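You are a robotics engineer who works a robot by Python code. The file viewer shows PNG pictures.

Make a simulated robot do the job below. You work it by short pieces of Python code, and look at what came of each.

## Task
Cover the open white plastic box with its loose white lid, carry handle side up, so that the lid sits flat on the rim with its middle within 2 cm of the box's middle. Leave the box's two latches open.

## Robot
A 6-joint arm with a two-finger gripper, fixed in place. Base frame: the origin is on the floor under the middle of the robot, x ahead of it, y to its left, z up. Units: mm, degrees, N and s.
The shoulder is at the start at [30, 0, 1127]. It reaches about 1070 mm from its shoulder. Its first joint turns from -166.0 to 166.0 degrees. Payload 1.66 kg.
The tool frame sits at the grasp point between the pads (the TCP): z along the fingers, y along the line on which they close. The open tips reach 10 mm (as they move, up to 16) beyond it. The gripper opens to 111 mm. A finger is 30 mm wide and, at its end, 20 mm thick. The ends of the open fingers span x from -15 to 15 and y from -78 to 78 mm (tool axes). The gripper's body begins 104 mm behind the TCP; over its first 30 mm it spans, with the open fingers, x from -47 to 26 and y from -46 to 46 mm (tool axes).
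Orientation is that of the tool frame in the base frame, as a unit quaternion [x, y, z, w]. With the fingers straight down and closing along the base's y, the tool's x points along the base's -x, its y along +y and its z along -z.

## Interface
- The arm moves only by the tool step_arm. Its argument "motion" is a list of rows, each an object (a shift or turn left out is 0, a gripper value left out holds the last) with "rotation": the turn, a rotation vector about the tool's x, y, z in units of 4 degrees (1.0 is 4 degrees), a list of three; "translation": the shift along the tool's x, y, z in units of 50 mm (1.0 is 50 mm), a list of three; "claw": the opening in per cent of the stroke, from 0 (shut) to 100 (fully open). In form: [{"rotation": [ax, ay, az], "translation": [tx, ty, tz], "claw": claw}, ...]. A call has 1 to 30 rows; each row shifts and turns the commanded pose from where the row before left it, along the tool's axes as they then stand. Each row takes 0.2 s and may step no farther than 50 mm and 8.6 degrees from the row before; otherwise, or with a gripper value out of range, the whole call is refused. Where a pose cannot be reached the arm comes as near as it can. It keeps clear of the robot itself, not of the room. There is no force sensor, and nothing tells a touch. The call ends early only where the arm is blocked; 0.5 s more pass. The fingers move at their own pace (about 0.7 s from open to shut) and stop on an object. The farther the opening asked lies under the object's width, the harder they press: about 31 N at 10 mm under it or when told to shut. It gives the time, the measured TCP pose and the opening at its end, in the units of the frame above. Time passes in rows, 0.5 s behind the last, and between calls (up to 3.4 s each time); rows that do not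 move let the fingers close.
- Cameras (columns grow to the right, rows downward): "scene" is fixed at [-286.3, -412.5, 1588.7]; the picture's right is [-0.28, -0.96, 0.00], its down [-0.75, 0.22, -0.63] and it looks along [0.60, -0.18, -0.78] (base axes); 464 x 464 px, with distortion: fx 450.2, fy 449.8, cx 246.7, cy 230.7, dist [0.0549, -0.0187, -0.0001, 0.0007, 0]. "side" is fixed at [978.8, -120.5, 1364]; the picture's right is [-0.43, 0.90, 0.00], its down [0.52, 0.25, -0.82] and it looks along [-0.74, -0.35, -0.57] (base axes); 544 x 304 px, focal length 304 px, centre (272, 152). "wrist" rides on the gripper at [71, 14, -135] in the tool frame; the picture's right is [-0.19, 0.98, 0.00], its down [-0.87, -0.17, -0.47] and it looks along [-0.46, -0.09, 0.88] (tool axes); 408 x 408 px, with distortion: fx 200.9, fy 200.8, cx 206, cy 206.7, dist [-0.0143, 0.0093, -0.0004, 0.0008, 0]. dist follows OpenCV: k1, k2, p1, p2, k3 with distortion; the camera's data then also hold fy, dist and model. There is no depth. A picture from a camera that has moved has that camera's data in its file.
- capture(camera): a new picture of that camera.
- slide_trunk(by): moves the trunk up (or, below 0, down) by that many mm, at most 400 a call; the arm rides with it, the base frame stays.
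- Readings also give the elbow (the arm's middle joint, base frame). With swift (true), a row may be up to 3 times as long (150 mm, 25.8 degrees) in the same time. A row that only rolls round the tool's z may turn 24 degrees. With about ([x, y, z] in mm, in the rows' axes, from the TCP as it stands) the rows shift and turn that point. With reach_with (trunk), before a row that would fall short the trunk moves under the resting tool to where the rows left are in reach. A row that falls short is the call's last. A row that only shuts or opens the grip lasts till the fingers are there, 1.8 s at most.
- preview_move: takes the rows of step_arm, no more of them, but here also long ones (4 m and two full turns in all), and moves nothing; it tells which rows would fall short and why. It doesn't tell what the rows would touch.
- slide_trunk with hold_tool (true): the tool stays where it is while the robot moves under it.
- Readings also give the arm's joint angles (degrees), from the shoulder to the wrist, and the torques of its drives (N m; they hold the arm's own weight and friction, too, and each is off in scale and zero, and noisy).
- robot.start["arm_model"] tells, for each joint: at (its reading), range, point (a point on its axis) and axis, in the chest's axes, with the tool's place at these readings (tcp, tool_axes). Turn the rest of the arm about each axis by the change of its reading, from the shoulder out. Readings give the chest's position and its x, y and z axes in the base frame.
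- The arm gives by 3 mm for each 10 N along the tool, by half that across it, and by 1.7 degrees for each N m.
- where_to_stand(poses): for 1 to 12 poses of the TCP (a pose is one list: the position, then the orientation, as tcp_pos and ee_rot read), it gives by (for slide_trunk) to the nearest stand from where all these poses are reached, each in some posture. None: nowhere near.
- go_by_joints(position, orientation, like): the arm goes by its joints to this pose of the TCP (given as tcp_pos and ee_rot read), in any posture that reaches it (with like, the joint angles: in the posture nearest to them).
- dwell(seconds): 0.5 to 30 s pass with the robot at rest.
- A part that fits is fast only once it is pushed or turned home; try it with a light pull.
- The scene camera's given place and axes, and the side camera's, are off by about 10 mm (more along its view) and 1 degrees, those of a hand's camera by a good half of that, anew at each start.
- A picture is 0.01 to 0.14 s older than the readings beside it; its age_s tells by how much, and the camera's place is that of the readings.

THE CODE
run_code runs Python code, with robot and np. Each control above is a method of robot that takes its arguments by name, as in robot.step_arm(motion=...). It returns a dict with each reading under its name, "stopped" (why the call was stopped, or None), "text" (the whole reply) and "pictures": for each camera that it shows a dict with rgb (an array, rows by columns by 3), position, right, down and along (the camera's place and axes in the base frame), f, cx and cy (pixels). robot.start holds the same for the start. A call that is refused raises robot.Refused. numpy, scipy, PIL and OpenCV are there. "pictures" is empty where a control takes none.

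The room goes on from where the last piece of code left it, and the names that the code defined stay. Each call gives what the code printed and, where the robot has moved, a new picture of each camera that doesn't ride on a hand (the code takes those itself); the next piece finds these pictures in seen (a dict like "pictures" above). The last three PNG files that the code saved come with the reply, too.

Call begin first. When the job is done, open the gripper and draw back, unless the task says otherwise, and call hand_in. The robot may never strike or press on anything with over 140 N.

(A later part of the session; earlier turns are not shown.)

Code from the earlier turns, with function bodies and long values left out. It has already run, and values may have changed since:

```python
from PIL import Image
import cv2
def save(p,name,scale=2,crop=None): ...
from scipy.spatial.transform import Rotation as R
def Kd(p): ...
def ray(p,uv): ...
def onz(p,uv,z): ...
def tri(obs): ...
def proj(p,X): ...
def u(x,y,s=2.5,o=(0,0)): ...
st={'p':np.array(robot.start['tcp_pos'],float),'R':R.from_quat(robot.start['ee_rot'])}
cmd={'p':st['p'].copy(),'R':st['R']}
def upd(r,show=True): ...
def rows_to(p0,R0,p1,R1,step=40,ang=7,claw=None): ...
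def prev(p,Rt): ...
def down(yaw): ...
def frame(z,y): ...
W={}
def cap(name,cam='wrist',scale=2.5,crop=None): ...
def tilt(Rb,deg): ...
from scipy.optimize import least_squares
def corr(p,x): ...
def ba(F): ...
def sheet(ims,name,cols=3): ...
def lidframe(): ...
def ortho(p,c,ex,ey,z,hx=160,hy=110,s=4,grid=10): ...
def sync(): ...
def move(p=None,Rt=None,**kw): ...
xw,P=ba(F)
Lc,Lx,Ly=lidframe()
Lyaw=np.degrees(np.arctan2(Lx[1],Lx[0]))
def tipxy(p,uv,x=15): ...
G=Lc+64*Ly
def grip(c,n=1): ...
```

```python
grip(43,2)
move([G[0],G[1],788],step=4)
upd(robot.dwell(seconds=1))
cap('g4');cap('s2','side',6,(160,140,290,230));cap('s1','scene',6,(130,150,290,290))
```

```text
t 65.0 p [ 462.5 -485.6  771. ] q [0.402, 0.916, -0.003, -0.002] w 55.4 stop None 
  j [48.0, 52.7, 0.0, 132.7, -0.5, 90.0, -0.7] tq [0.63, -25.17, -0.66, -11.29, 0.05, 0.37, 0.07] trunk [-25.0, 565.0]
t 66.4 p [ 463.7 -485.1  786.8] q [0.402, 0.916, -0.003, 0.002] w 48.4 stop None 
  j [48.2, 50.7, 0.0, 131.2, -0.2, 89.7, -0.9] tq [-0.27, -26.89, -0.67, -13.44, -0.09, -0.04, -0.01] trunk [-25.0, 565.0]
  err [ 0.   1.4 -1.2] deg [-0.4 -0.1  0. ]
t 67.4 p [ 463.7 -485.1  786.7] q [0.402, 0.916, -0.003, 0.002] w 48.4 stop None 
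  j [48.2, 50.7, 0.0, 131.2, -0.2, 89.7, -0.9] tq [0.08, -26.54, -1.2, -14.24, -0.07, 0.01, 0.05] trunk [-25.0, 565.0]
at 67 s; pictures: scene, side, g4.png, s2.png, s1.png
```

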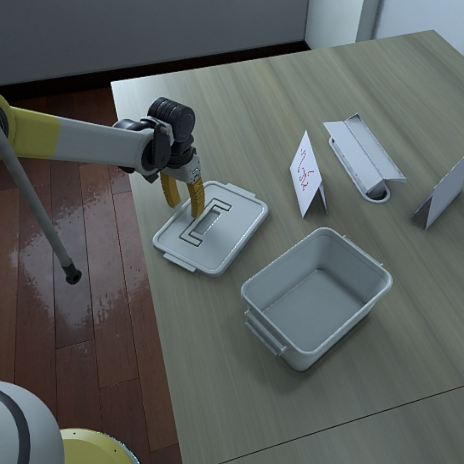

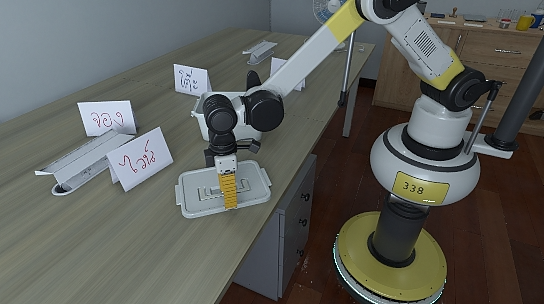

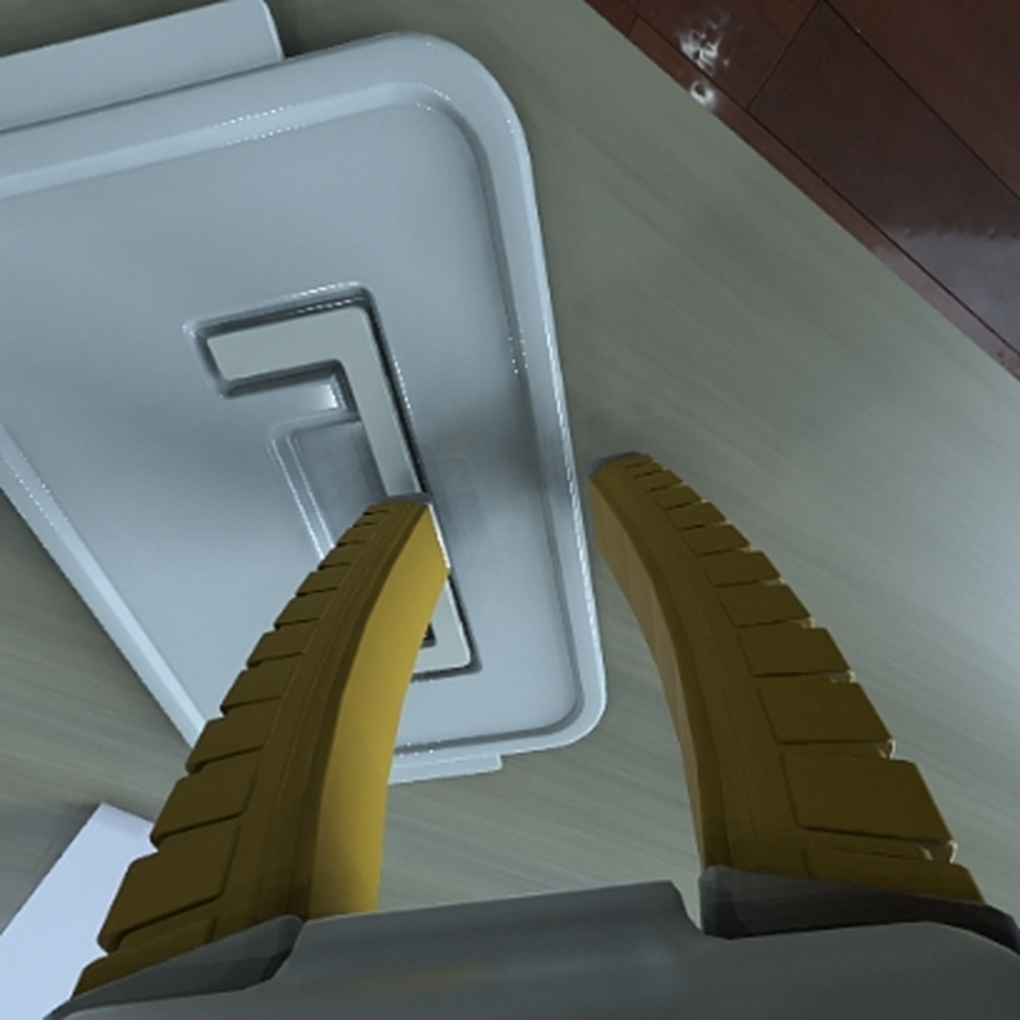

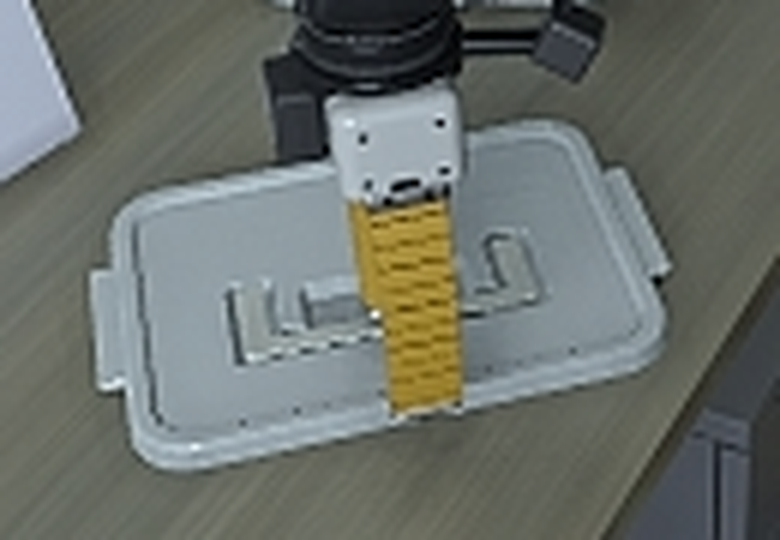

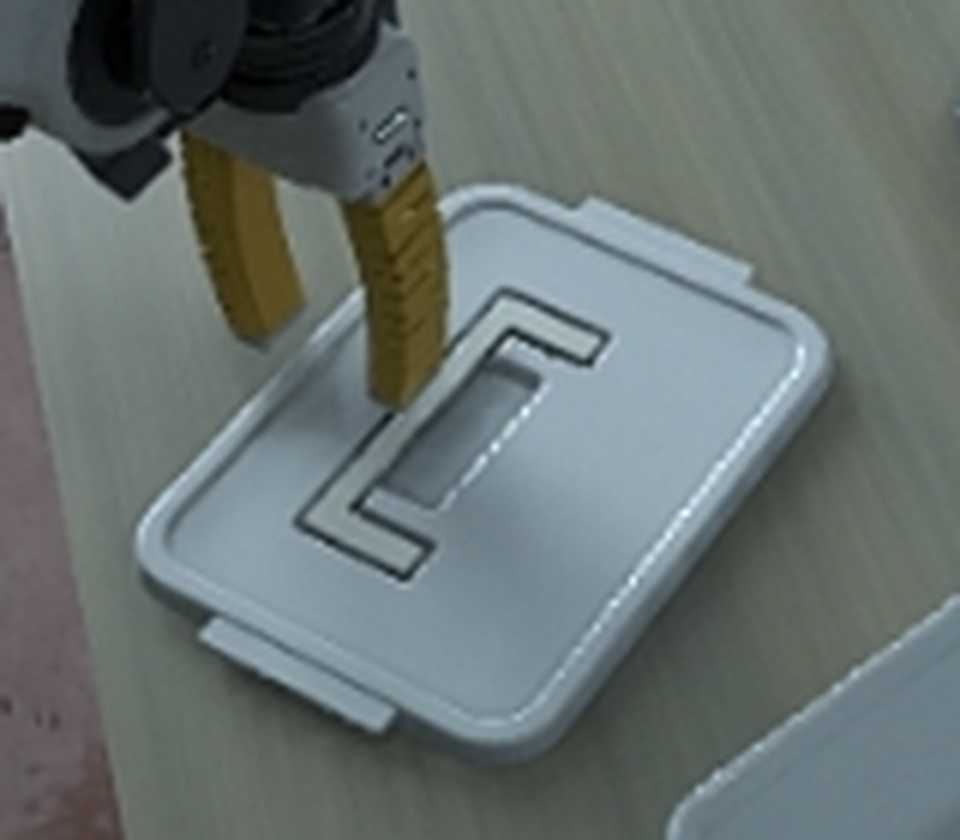

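```python
move([G[0],G[1],900],claw=100)
cap('d1')
Rs=down(25.5)
pos=np.array([770,-220,1150.])
print(robot.where_to_stand(poses=[list(pos)+list(Rs.as_quat())])['text'])
prev([600,-300,1100],Rs)
```

```text
t 68.6 p [ 462.1 -486.4  899.6] q [0.403, 0.915, -0.002, 0.0] w 110.8 stop None 
  j [48.2, 40.8, 0.0, 117.8, -0.2, 89.9, -0.8] tq [-0.49, -25.26, -0.54, -15.39, -0.08, -0.13, -0.06] trunk [-25.0, 565.0]
  err [-1.6  0.1 -0.4] deg [-0.2  0.1 -0.1]
by: 300.0
every row is in reach
at 69 s; pictures: scene, side, d1.png
```

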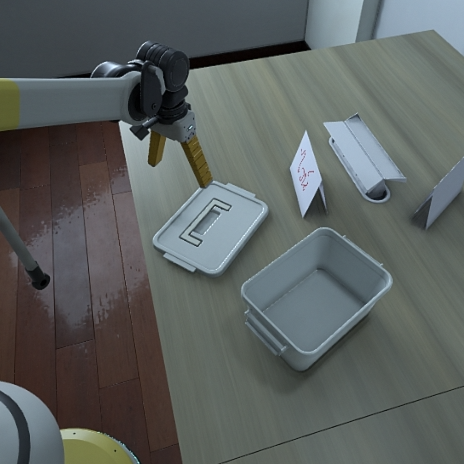

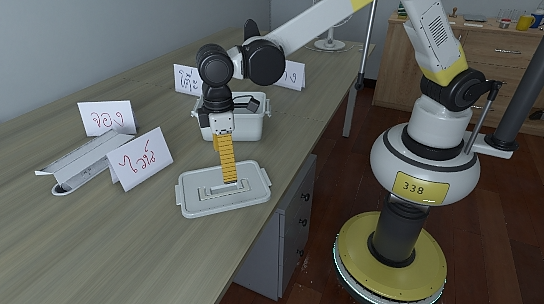

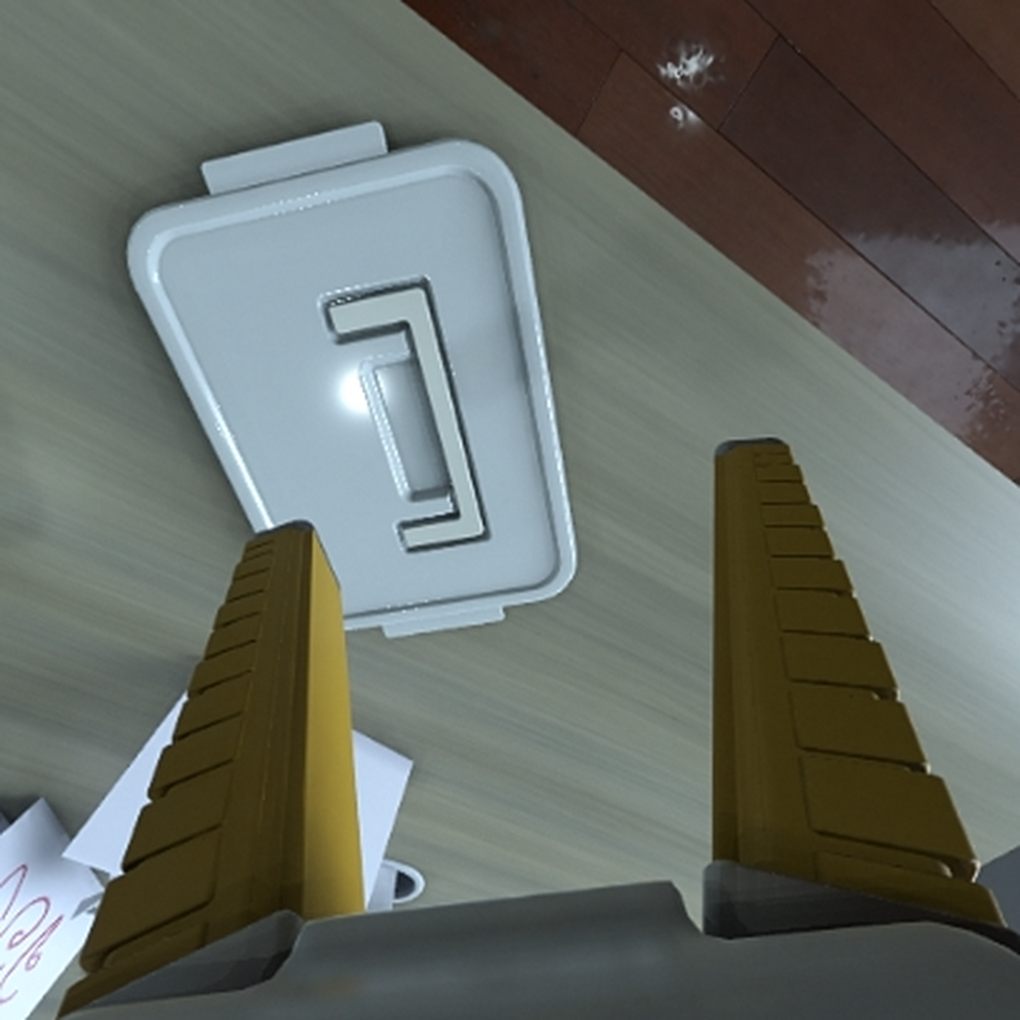

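```python
r=robot.slide_trunk(by=250);upd(r);sync()
move([700,-250,1130],down(25.5))
ims=[]
for c in(100,87,68,58,30,0):
    grip(c,2);p=robot.capture(camera='side')['pictures']['side'];W['f%d'%c]=p
    ex=st['R'].apply([0,1,0]);o=st['p']+st['R'].apply([-15,0,0])
    q=dict(p);q['position']=p['position']-np.array([0,0,0])
    # rectify onto the fingers' front plane
    s=4;xs=np.arange(-100*s,100*s)/s;zs=np.arange(-110*s,30*s)/s;X,Z=np.meshgrid(xs,zs)
    Q=o+X.reshape(-1,1)*ex+Z.reshape(-1,1)*st['R'].apply([0,0,1]);uv=proj(p,Q).reshape(X.shape+(2,)).astype('f4')
    ims.append(cv2.remap(p['rgb'],uv[...,0],uv[...,1],cv2.INTER_CUBIC))
sheet(ims,'fing.png',2)
```

```text
t 72.0 p [ 463.  -485.1 1148.6] q [0.403, 0.915, -0.002, 0.0] w 110.8 stop None 
  j [48.2, 40.7, 0.0, 117.9, -0.2, 89.9, -0.8] tq [0.09, -25.86, -0.66, -15.79, -0.1, 0.01, 0.09] trunk [-275.0, 315.0]
t 74.7 p [ 699.4 -248.6 1132.2] q [-0.223, 0.975, -0.001, 0.0] w 110.8 stop None 
  j [20.3, 51.4, 0.0, 111.6, -0.1, 90.0, -46.0] tq [-0.58, -29.29, -0.97, -16.08, -0.09, -0.1, 0.04] trunk [-275.0, 315.0]
  err [-0.6  1.4  2.2] deg [-0.1 -0.   0.3]
t 75.1 p [ 699.2 -248.7 1132.2] q [-0.222, 0.975, -0.001, 0.001] w 110.8 stop None 
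  j [20.4, 51.3, 0.0, 111.7, 0.0, 89.9, -46.0] tq [-0.36, -29.05, -0.93, -16.13, -0.05, -0.05, 0.08] trunk [-275.0, 315.0]
t 76.1 p [ 699.2 -248.5 1132.2] q [-0.222, 0.975, -0.001, 0.001] w 97.2 stop None 
  j [20.4, 51.3, 0.0, 111.7, 0.1, 89.9, -46.0] tq [0.02, -28.51, -0.92, -16.57, -0.13, -0.02, 0.0] trunk [-275.0, 315.0]
t 77.1 p [ 699.2 -248.5 1132.2] q [-0.222, 0.975, -0.001, 0.001] w 75.5 stop None 
  j [20.4, 51.3, 0.0, 111.7, 0.1, 89.9, -46.0] tq [-0.15, -28.57, -0.73, -16.53, -0.1, -0.04, -0.03] trunk [-275.0, 315.0]
t 78.1 p [ 699.2 -248.5 1132.2] q [-0.222, 0.975, -0.001, 0.001] w 64.8 stop None 
  j [20.4, 51.3, 0.0, 111.7, 0.1, 89.9, -46.0] tq [-0.18, -28.6, -0.9, -16.69, -0.11, -0.04, 0.06] trunk [-275.0, 315.0]
t 79.1 p [ 699.2 -248.5 1132.2] q [-0.222, 0.975, -0.001, 0.001] w 33.7 stop None 
  j [20.4, 51.3, 0.0, 111.7, 0.1, 89.9, -46.0] tq [-0.47, -28.52, -0.92, -16.62, -0.12, -0.02, 0.08] trunk [-275.0, 315.0]
t 80.1 p [ 699.2 -248.5 1132.2] q [-0.222, 0.975, -0.001, 0.001] w 0.0 stop None 
  j [20.4, 51.3, 0.0, 111.7, 0.1, 89.9, -46.0] tq [0.1, -28.79, -0.84, -16.23, -0.07, -0.01, 0.02] trunk [-275.0, 315.0]
at 80 s; pictures: scene, side, fing.png
```

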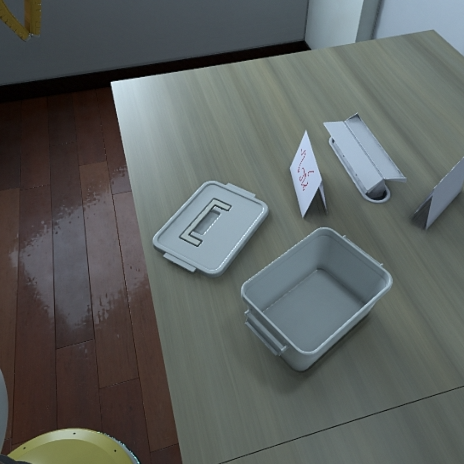

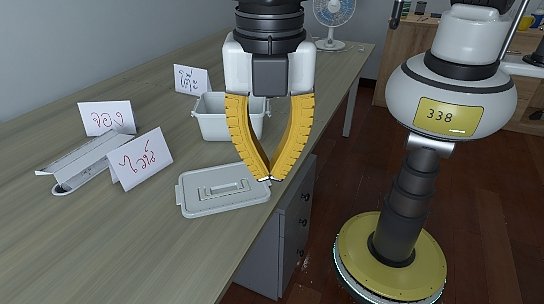

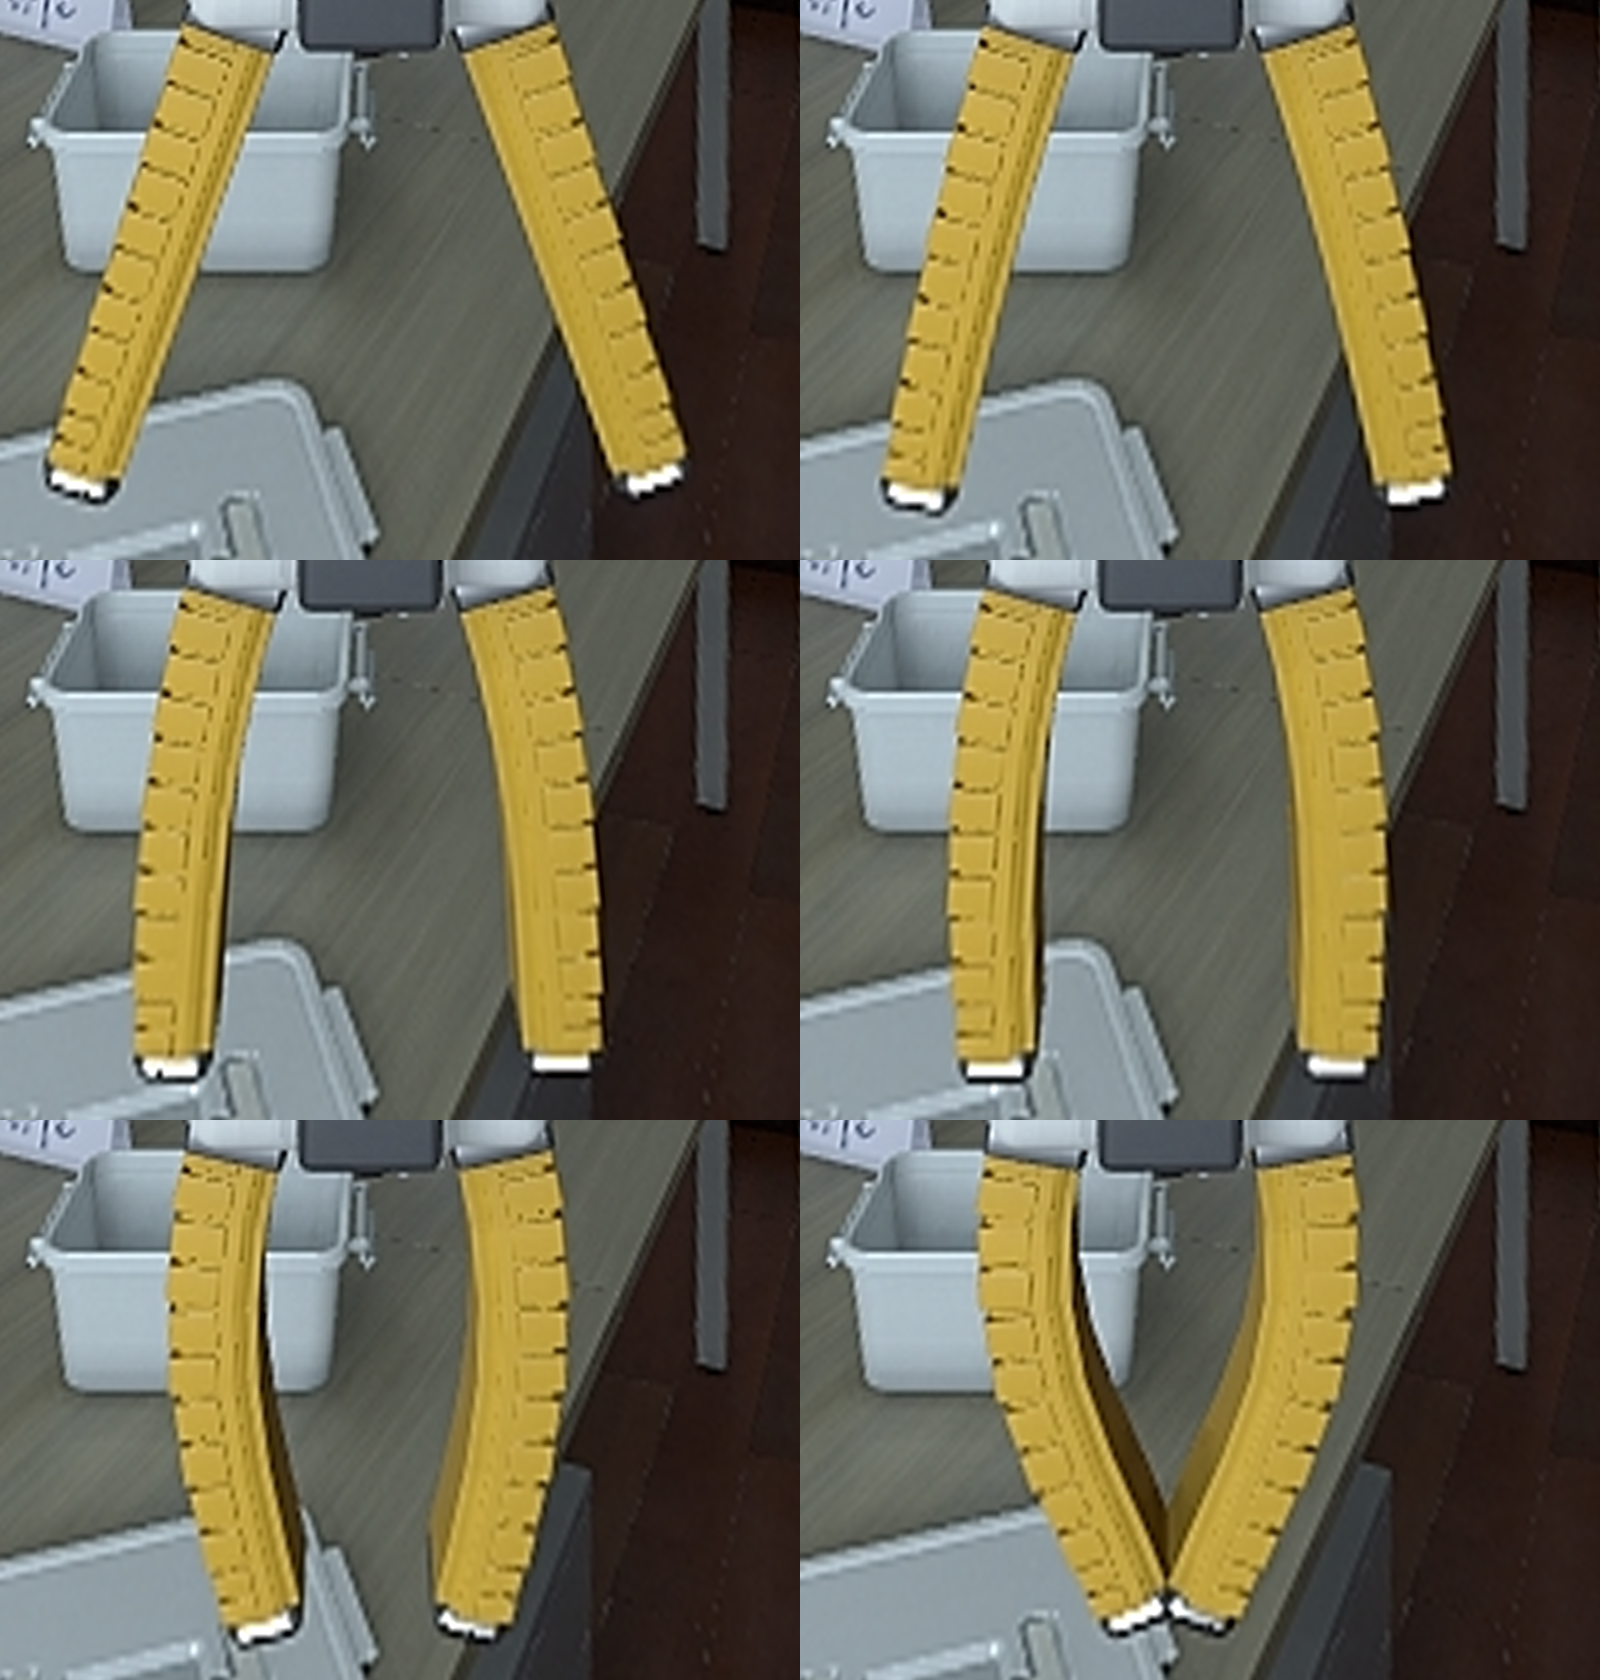

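```python
move([G[0],G[1],1150],down(Lyaw),claw=68.5)
r=robot.slide_trunk(by=-250);upd(r);sync()
move([G[0]-5,G[1]-5,800],down(Lyaw),step=30)
from scipy.ndimage import map_coordinates,gaussian_filter
def seg(a,b,n,z=0,st_=4,tag=0):
    a=np.array(a,float);b=np.array(b,float);k=max(2,int(np.linalg.norm(b-a)/st_))
    return [(np.r_[a+(b-a)*t,z],np.r_[n,0.],tag) for t in np.linspace(0,1,k)]
hx,hy,ix,iy,ly=71.3,42.0,58.2,30.2,-7.0
MOD=seg((-66,hy),(66,hy),(0,1))+seg((-54,iy),(54,iy),(0,-1))
for s_ in(1,-1):
    MOD+=seg((s_*hx,-4),(s_*hx,38),(s_,0),st_=2.5)+seg((s_*ix,-4),(s_*ix,26),(-s_,0),st_=2.5)+seg((s_*61,ly),(s_*68,ly),(0,-1),st_=2)
    MOD+=seg((s_*138,-38),(s_*138,38),(s_,0),z=2,tag=1)
    for t_ in(1,-1): MOD+=seg((s_*130,t_*41.6),(s_*136,t_*41.6),(0,t_),z=2,st_=2,tag=1)
MP=np.array([m[0] for m in MOD]);MN=np.array([m[1] for m in MOD])
def poseT(v): return R.from_euler('z',v[3],degrees=True)*R.from_euler('xy',v[4:6],degrees=True),v[:3]
def fitlid(p,v0,free=(0,1,2,3,4,5),rng=(5,3,2,1.5),name=None,MP=MP,MN=MN,cam=None):
    q=cam or corr(p,xw);g=gaussian_filter(p['rgb'].astype(float).mean(2),0.5);v=np.array(v0,float);free=list(free)
    rgb=p['rgb'].astype(int);yel=cv2.dilate(((rgb[...,0]-rgb[...,2])>25).astype('u1'),np.ones((7,7),'u1'))
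    for rg in rng:
        Rr,t=poseT(v);a=proj(q,Rr.apply(MP)+t);tn=np.cross([0,0,1],MN);d=proj(q,Rr.apply(MP+tn*.5)+t)-a;n0=proj(q,Rr.apply(MP+MN*.5)+t)-a
        n=np.c_[d[:,1],-d[:,0]];n/=np.linalg.norm(n,axis=1)[:,None];n*=np.sign((n*n0).sum(1))[:,None]
        H,Wd=g.shape;ok=(a[:,0]>3)&(a[:,0]<Wd-4)&(a[:,1]>3)&(a[:,1]<H-4)
        ok[ok]&=yel[a[ok,1].astype(int),a[ok,0].astype(int)]==0
        s=np.arange(-rg,rg+.01,.1);pts=a[:,None]+n[:,None]*s[None,:,None]
        f=lambda o:map_coordinates(g,[pts[...,1]+o*n[:,1:2],pts[...,0]+o*n[:,0:1]],order=3,mode='nearest')
        gr=f(-.5)-f(.5);i=gr.argmax(1);ok&=(gr.max(1)>6)&(i>0)&(i<len(s)-1);tg=a+n*s[i][:,None]
        def res(w):
            vv=v.copy();vv[free]=w;Rr,t=poseT(vv);return ((proj(q,Rr.apply(MP[ok])+t)-tg[ok])*n[ok]).sum(1)
        so=least_squares(res,v[free],loss='soft_l1',f_scale=.3);v[free]=so.x
    if name:
        im=cv2.resize(p['rgb'],None,fx=2.5,fy=2.5,interpolation=cv2.INTER_CUBIC);Rr,t=poseT(v)
        for pt,o in zip(proj(q,Rr.apply(MP)+t),ok):
            if abs(pt).max()<2000: cv2.circle(im,tuple(((pt+.5)*2.5-.5).round().astype(int).tolist()),1,(255,0,0) if o else (0,0,255),-1)
        Image.fromarray(im).save(name)
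    return v,int(ok.sum()),round(float(np.sqrt(np.mean(so.fun**2))),2)
v0=[Lc[0],Lc[1],760,Lyaw,0,0]
np.set_printoptions(precision=2,suppress=True)
for n in('b1','b2','b3','g1','g2','g3'): print(n,W[n]['tcp'],fitlid(W[n],v0))
cap('d2')
v1=[Lc[0]-5,Lc[1]-5,760,Lyaw+1.5,0,0]
for n in('g4','d1','d2'): print(n,W[n]['tcp'],fitlid(W[n],v1,name='fit.png'))
```

```text
t 82.8 p [ 462.6 -488.1 1150.3] q [0.403, 0.915, 0.0, 0.002] w 76.3 stop None 
  j [48.5, 40.8, 0.0, 117.3, 0.1, 89.8, -1.0] tq [0.01, -25.88, -0.79, -15.57, -0.13, -0.09, 0.03] trunk [-275.0, 315.0]
  err [-1.1 -1.6  0.3] deg [-0.1 -0.2 -0.1]
t 86.2 p [ 463.6 -488.4  901.3] q [0.402, 0.916, -0.001, 0.001] w 76.3 stop None 
  j [48.4, 40.9, 0.0, 117.5, -0.1, 89.8, -1.0] tq [-0.09, -25.2, -0.9, -15.57, -0.11, -0.05, 0.0] trunk [-25.0, 565.0]
t 87.4 p [ 456.5 -490.4  799.1] q [0.402, 0.915, 0.002, -0.003] w 76.3 stop None 
  j [49.0, 49.8, 0.0, 129.7, 0.1, 90.4, -1.6] tq [-0.21, -26.59, -0.67, -14.33, -0.13, 0.03, 0.04] trunk [-25.0, 565.0]
  err [-2.2  1.1 -0.9] deg [ 0.3  0.2 -0. ]
b1 [ 421.  -459.5  901.7] (array([ 416.8 , -528.66,  761.07,  -47.53,   -0.37,    0.44]), 172, 0.17)
b2 [ 441.4 -540.9  814.4] (array([ 417.39, -530.52,  759.15,  -47.38,   -0.05,    0.17]), 159, 0.29)
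b3 [ 475.9 -485.   811. ] (array([ 417.89, -529.28,  761.34,  -47.32,   -2.14,    0.08]), 134, 0.41)
g1 [ 463.4 -486.3  790.9] (array([ 416.46, -529.25,  760.34,  -47.37,   -0.2 ,    0.15]), 149, 0.18)
g2 [ 463.8 -487.   768.8] (array([ 419.11, -529.47,  762.08,  -47.7 ,   -0.58,    0.47]), 131, 0.22)
g3 [ 464.1 -486.6  769.2] (array([ 418.28, -529.13,  761.36,  -47.59,   -0.65,    0.52]), 113, 0.18)
g4 [ 463.7 -485.1  786.7] (array([ 410.04, -535.99,  761.1 ,  -47.31,   -0.24,    0.14]), 100, 0.24)
d1 [ 462.1 -486.4  899.6] (array([ 409.22, -536.77,  760.87,  -47.32,   -0.69,    0.31]), 172, 0.2)
d2 [ 456.5 -490.4  799.1] (array([ 410.67, -536.36,  761.4 ,  -47.16,   -0.23,    0.25]), 156, 0.18)
at 87 s; pictures: scene, side, d2.png, fit.png
```

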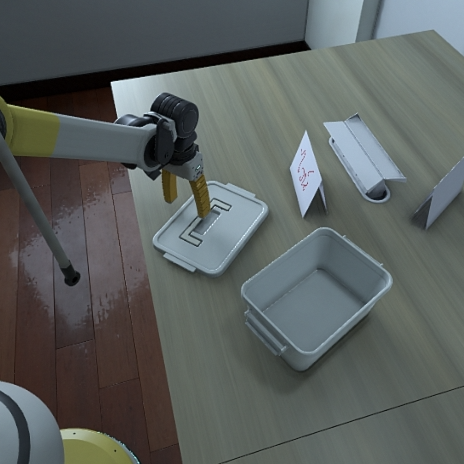

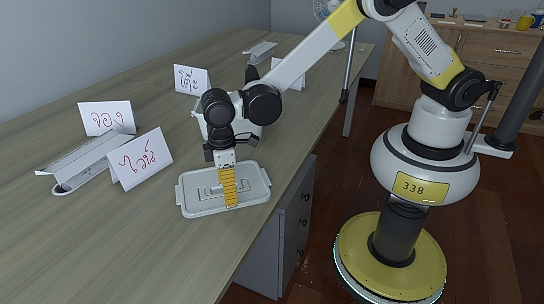

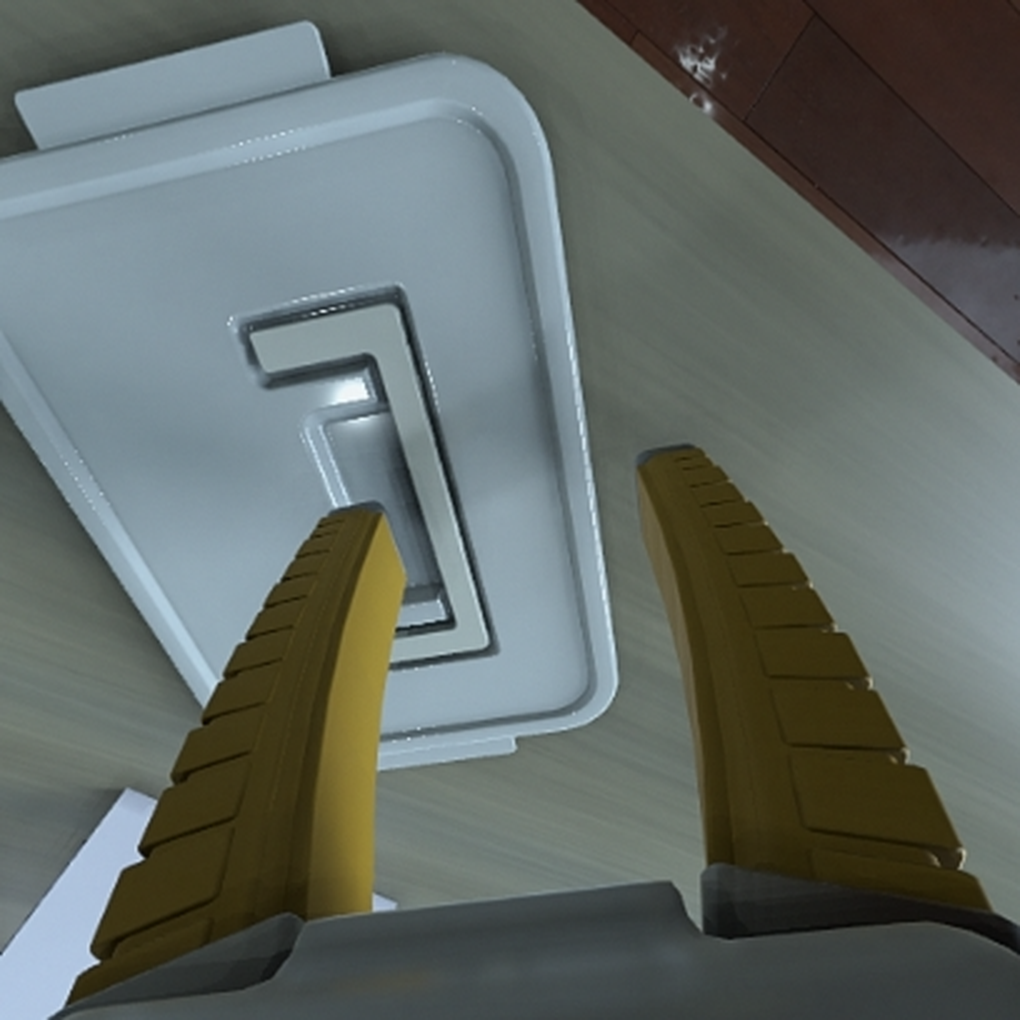

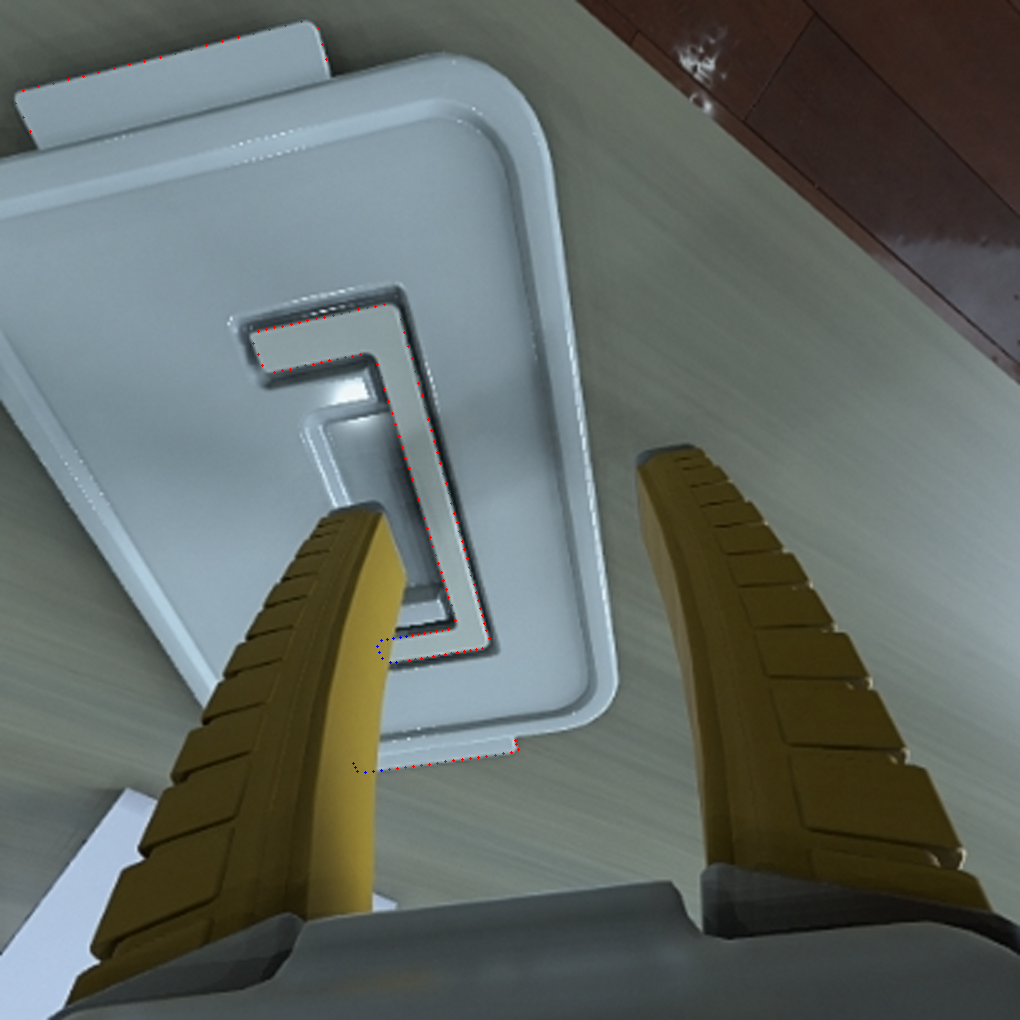

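```python
LV=np.array([410.2,-536.4,761,-47.3,0,0]);
def setlid(v):
    global Lc,Lx,Ly,Lyaw
    Lc=np.array(v[:3]);Lyaw=v[3];Lx=np.array([np.cos(np.radians(Lyaw)),np.sin(np.radians(Lyaw)),0]);Ly=np.cross([0,0,1],Lx)
setlid(LV)
def rel(name,v=None,**k):
    p=cap(name);f=fitlid(p,LV if v is None else v,**k);Rr,t=poseT(f[0])
    e=(Rr.inv()*p['R']*down(0).inv()).as_rotvec()
    print(name,'lid',f,'tcp in lid',Rr.inv().apply(p['tcp']-t),'rot',np.degrees(e));return f[0]
def at(y,z,x=0): q=Lc+y*Ly+x*Lx;return [q[0],q[1],z]
move(at(84,790),down(Lyaw),step=10,show=False)
for z in(780,777,775,773,771):
    move(at(84,z),step=4,show=False);print(z,st['p'],st['tq']);rel('p1')
move(at(84,795),step=10,show=False);move(at(155,790),step=20,show=False)
for z in(775,771,768,766,764,762,760):
    move(at(155,z),step=4,show=False);print(z,st['p'],st['tq']);rel('p2')
    if st['p'][2]-z>3: break
move(at(155,795),step=10,show=False)
```

```text
780 [ 469.6 -478.1  780. ] [0.54, -26.72, -0.71, -13.45, -0.1, -0.08, -0.02]
p1 lid (array([ 409.6 , -536.36,  761.28,  -47.26,   -0.64,    0.06]), 103, 0.31) tcp in lid [-2.09 83.39 19.65] rot [ 0.71  0.35 -0.17]
777 [ 471.  -479.1  777.1] [0.14, -26.71, -0.79, -13.57, -0.06, -0.01, 0.02]
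p1 lid (array([ 411.54, -535.63,  760.5 ,  -47.32,   -0.85,    0.06]), 97, 0.3) tcp in lid [-1.26 81.78 17.82] rot [ 0.92  0.35 -0.12]
775 [ 471.2 -478.3  774.3] [-0.03, -26.95, -0.69, -13.41, -0.17, 0.04, 0.1]
p1 lid (array([ 410.87, -536.49,  761.23,  -47.18,   -1.05,    0.07]), 96, 0.28) tcp in lid [-1.69 83.55 14.6 ] rot [ 1.12  0.34 -0.25]
773 [ 471.  -478.4  773.9] [-0.37, -25.49, -0.61, -11.47, 0.02, 0.13, 0.06]
p1 lid (array([ 409.53, -536.64,  760.55,  -47.32,   -1.03,    0.14]), 96, 0.29) tcp in lid [-1.17 84.42 14.87] rot [ 1.    0.22 -0.12]
771 [ 470.3 -477.   773. ] [-1.61, -24.77, -0.75, -11.12, 0.24, -0.28, -0.02]
p1 lid (array([ 411.18, -536.61,  761.14,  -47.25,   -1.07,    0.14]), 96, 0.28) tcp in lid [-3.66 83.64 13.42] rot [ 0.74  0.34 -0.14]
775 [ 523.8 -429.2  776.1] [0.23, -26.84, -0.85, -13.6, -0.12, 0.0, 0.03]
p2 lid (array([ 411.54, -536.64,  760.15,  -46.5 ,    2.47,   -0.81]), 70, 0.13) tcp in lid [ -0.42 155.93   9.25] rot [-2.5   1.16 -0.92]
771 [ 522.2 -429.6  771. ] [0.09, -27.08, -0.72, -13.93, -0.08, 0.01, 0.08]
p2 lid (array([ 411.62, -537.87,  759.82,  -46.58,    2.33,   -0.61]), 67, 0.16) tcp in lid [ -2.51 155.06   4.9 ] rot [-2.37  0.96 -0.83]
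768 [ 524.1 -428.1  767.1] [0.04, -26.69, -0.88, -13.4, -0.05, 0.07, -0.01]
p2 lid (array([ 410.2 , -537.83,  759.19,  -46.17,    1.73,   -0.94]), 66, 0.14) tcp in lid [ -0.15 158.32   3.15] rot [-1.77  1.28 -1.24]
766 [ 522.1 -429.6  766.8] [0.18, -27.44, -0.7, -13.42, -0.13, -0.06, 0.03]
p2 lid (array([ 411.43, -536.76,  759.36,  -46.49,    1.97,   -0.59]), 65, 0.16) tcp in lid [ -1.46 154.2    2.17] rot [-2.    0.94 -0.91]
764 [ 522.7 -429.1  765.4] [-0.66, -26.8, -0.43, -13.71, -0.13, -0.03, 0.09]
p2 lid (array([ 410.8 , -536.24,  759.65,  -46.39,    1.79,   -0.64]), 63, 0.16) tcp in lid [ -0.33 155.02   0.9 ] rot [-1.83  0.98 -1.02]
762 [ 522.7 -429.1  765.2] [-0.43, -24.33, -0.79, -9.98, -0.1, 0.11, 0.04]
p2 lid (array([ 410.82, -536.1 ,  759.73,  -46.44,    1.78,   -0.58]), 63, 0.17) tcp in lid [ -0.38 154.9    0.67] rot [-1.92  0.88 -0.96]
at 98 s; pictures: scene, side, p1.png, p2.png
```

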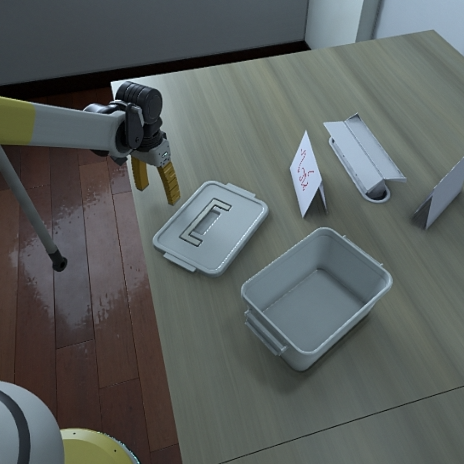

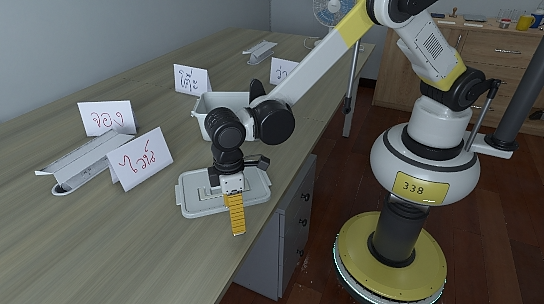

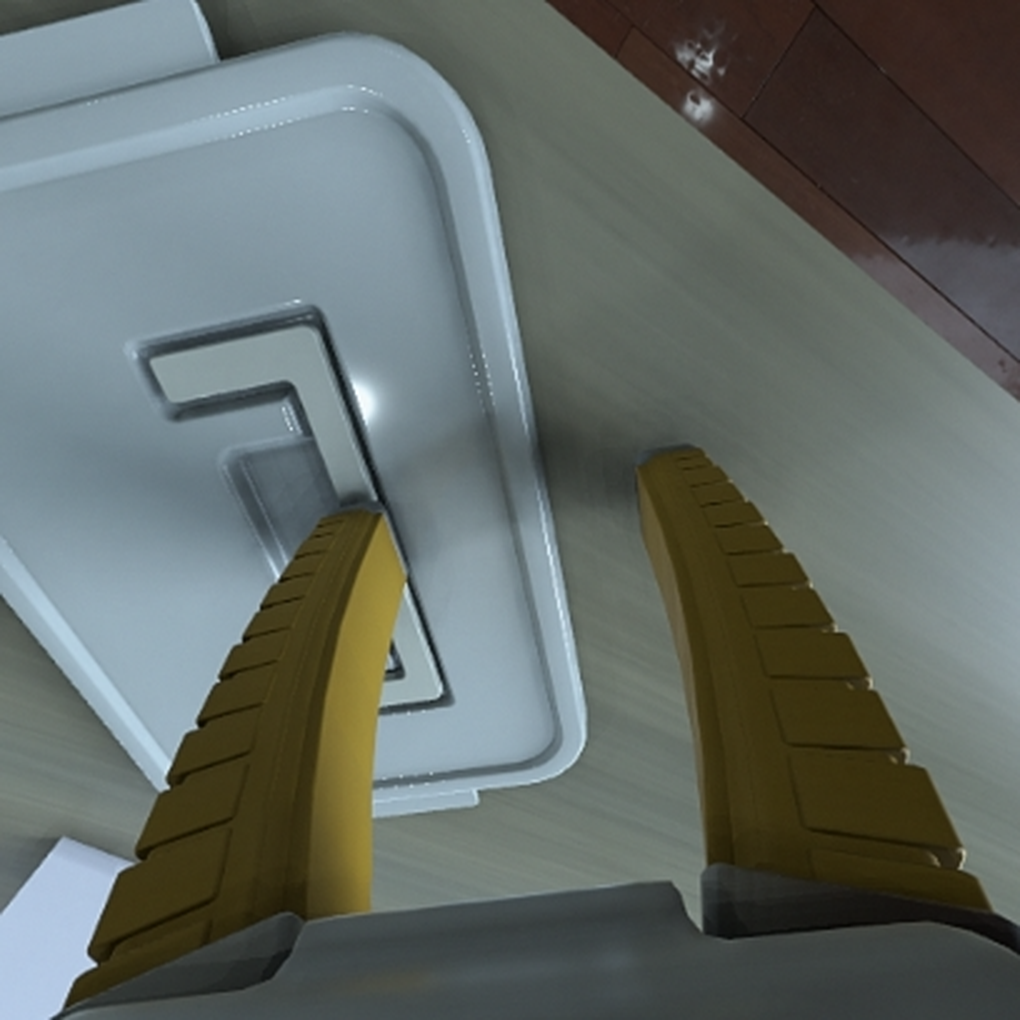

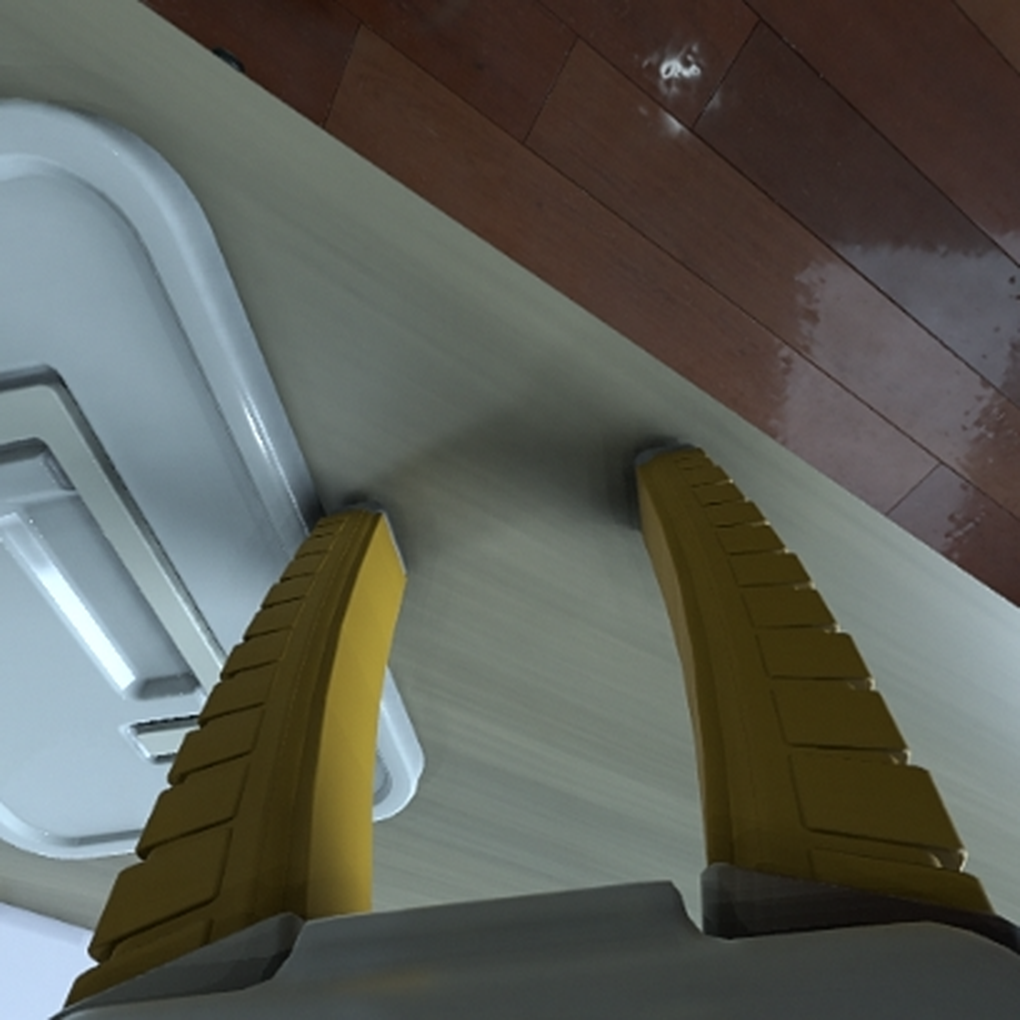

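```python
move(at(64,790),step=20,show=False)
move(at(64,775),step=5,show=False);rel('p1')
move(at(64,766.5),step=3);rel('p1')
grip(62);rel('p1');grip(55,2);rel('p1')
move(at(64,772),step=2);rel('p2')
move(at(64,785),step=3);upd(robot.dwell(seconds=1));rel('p3',v=LV+[0,0,17,0,0,0])
cap('s2','side',6,(160,140,290,230));
```

```text
p1 lid (array([ 410.49, -537.12,  761.12,  -47.31,   -0.05,    0.14]), 136, 0.22) tcp in lid [-2.25 63.68 14.12] rot [ 0.12  0.27 -0.08]
t 101.0 p [ 455.3 -492.1  768.5] q [0.402, 0.916, 0.001, -0.004] w 76.5 stop None 
  j [49.2, 53.0, 0.0, 132.9, 0.0, 90.4, -1.8] tq [-0.72, -25.05, -0.79, -11.35, 0.02, 0.13, 0.04] trunk [-25.0, 565.0]
  err [-1.93  0.9   2.  ] deg [ 0.29  0.37 -0.09]
p1 lid (array([ 409.84, -535.73,  761.05,  -47.4 ,   -0.61,    0.56]), 131, 0.2) tcp in lid [-1.41 62.92  8.11] rot [ 0.53 -0.09  0.01]
t 101.8 p [ 454.9 -492.2  768.3] q [0.402, 0.916, -0.002, -0.004] w 69.7 stop None 
  j [49.0, 53.0, 0.0, 132.9, -0.6, 90.3, -1.6] tq [-0.74, -25.88, -1.13, -11.79, 0.42, 0.06, -0.01] trunk [-25.0, 565.0]
p1 lid (array([ 412.26, -534.31,  762.69,  -47.5 ,   -0.48,    0.45]), 133, 0.17) tcp in lid [-2.28 59.84  6.09] rot [ 0.09 -0.12  0.11]
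t 102.8 p [ 455.5 -491.9  768.8] q [0.402, 0.916, -0.002, -0.002] w 63.8 stop None 
  j [49.1, 52.9, 0.0, 133.0, -0.3, 90.1, -1.7] tq [0.28, -25.37, -0.74, -11.6, -0.03, 0.02, -0.01] trunk [-25.0, 565.0]
p1 lid (array([ 410.64, -535.52,  762.13,  -47.38,   -0.59,    0.59]), 120, 0.18) tcp in lid [-1.79 62.47  7.29] rot [ 0.29 -0.47 -0.02]
t 103.7 p [ 455.5 -491.3  771.9] q [0.402, 0.916, 0.001, 0.0] w 63.7 stop None 
  j [49.1, 52.6, 0.0, 132.7, 0.1, 90.1, -1.8] tq [0.17, -27.13, -0.59, -14.2, -0.04, 0.08, 0.01] trunk [-25.0, 565.0]
  err [-1.73  1.7  -0.1 ] deg [ 0.1  -0.05 -0.09]
p2 lid (array([ 411.34, -536.1 ,  762.35,  -47.39,    0.28,    0.68]), 119, 0.18) tcp in lid [-3.19 62.88  9.2 ] rot [-0.18 -0.64  0.  ]
t 105.0 p [ 456.8 -491.6  784.7] q [0.402, 0.916, 0.002, 0.0] w 61.7 stop None 
  j [49.2, 51.2, 0.0, 131.2, 0.2, 90.2, -1.8] tq [-0.5, -26.86, -1.3, -13.93, -0.14, -0.03, 0.06] trunk [-25.0, 565.0]
  err [-0.43  1.4  -0.3 ] deg [ 0.21 -0.09 -0.09]
t 106.0 p [ 456.9 -491.7  784.4] q [0.402, 0.916, 0.001, -0.001] w 61.7 stop None 
  j [49.1, 51.3, 0.0, 131.2, 0.1, 90.2, -1.8] tq [0.0, -26.71, -0.78, -13.75, -0.1, -0.07, 0.0] trunk [-25.0, 565.0]
p3 lid (array([ 412.13, -535.27,  774.05,  -44.25,  -12.52,  -12.23]), 85, 0.53) tcp in lid [ 3.82 58.85 23.07] rot [12.19 12.67 -1.77]
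at 106 s; pictures: scene, side, p2.png, p3.png, s2.png
```

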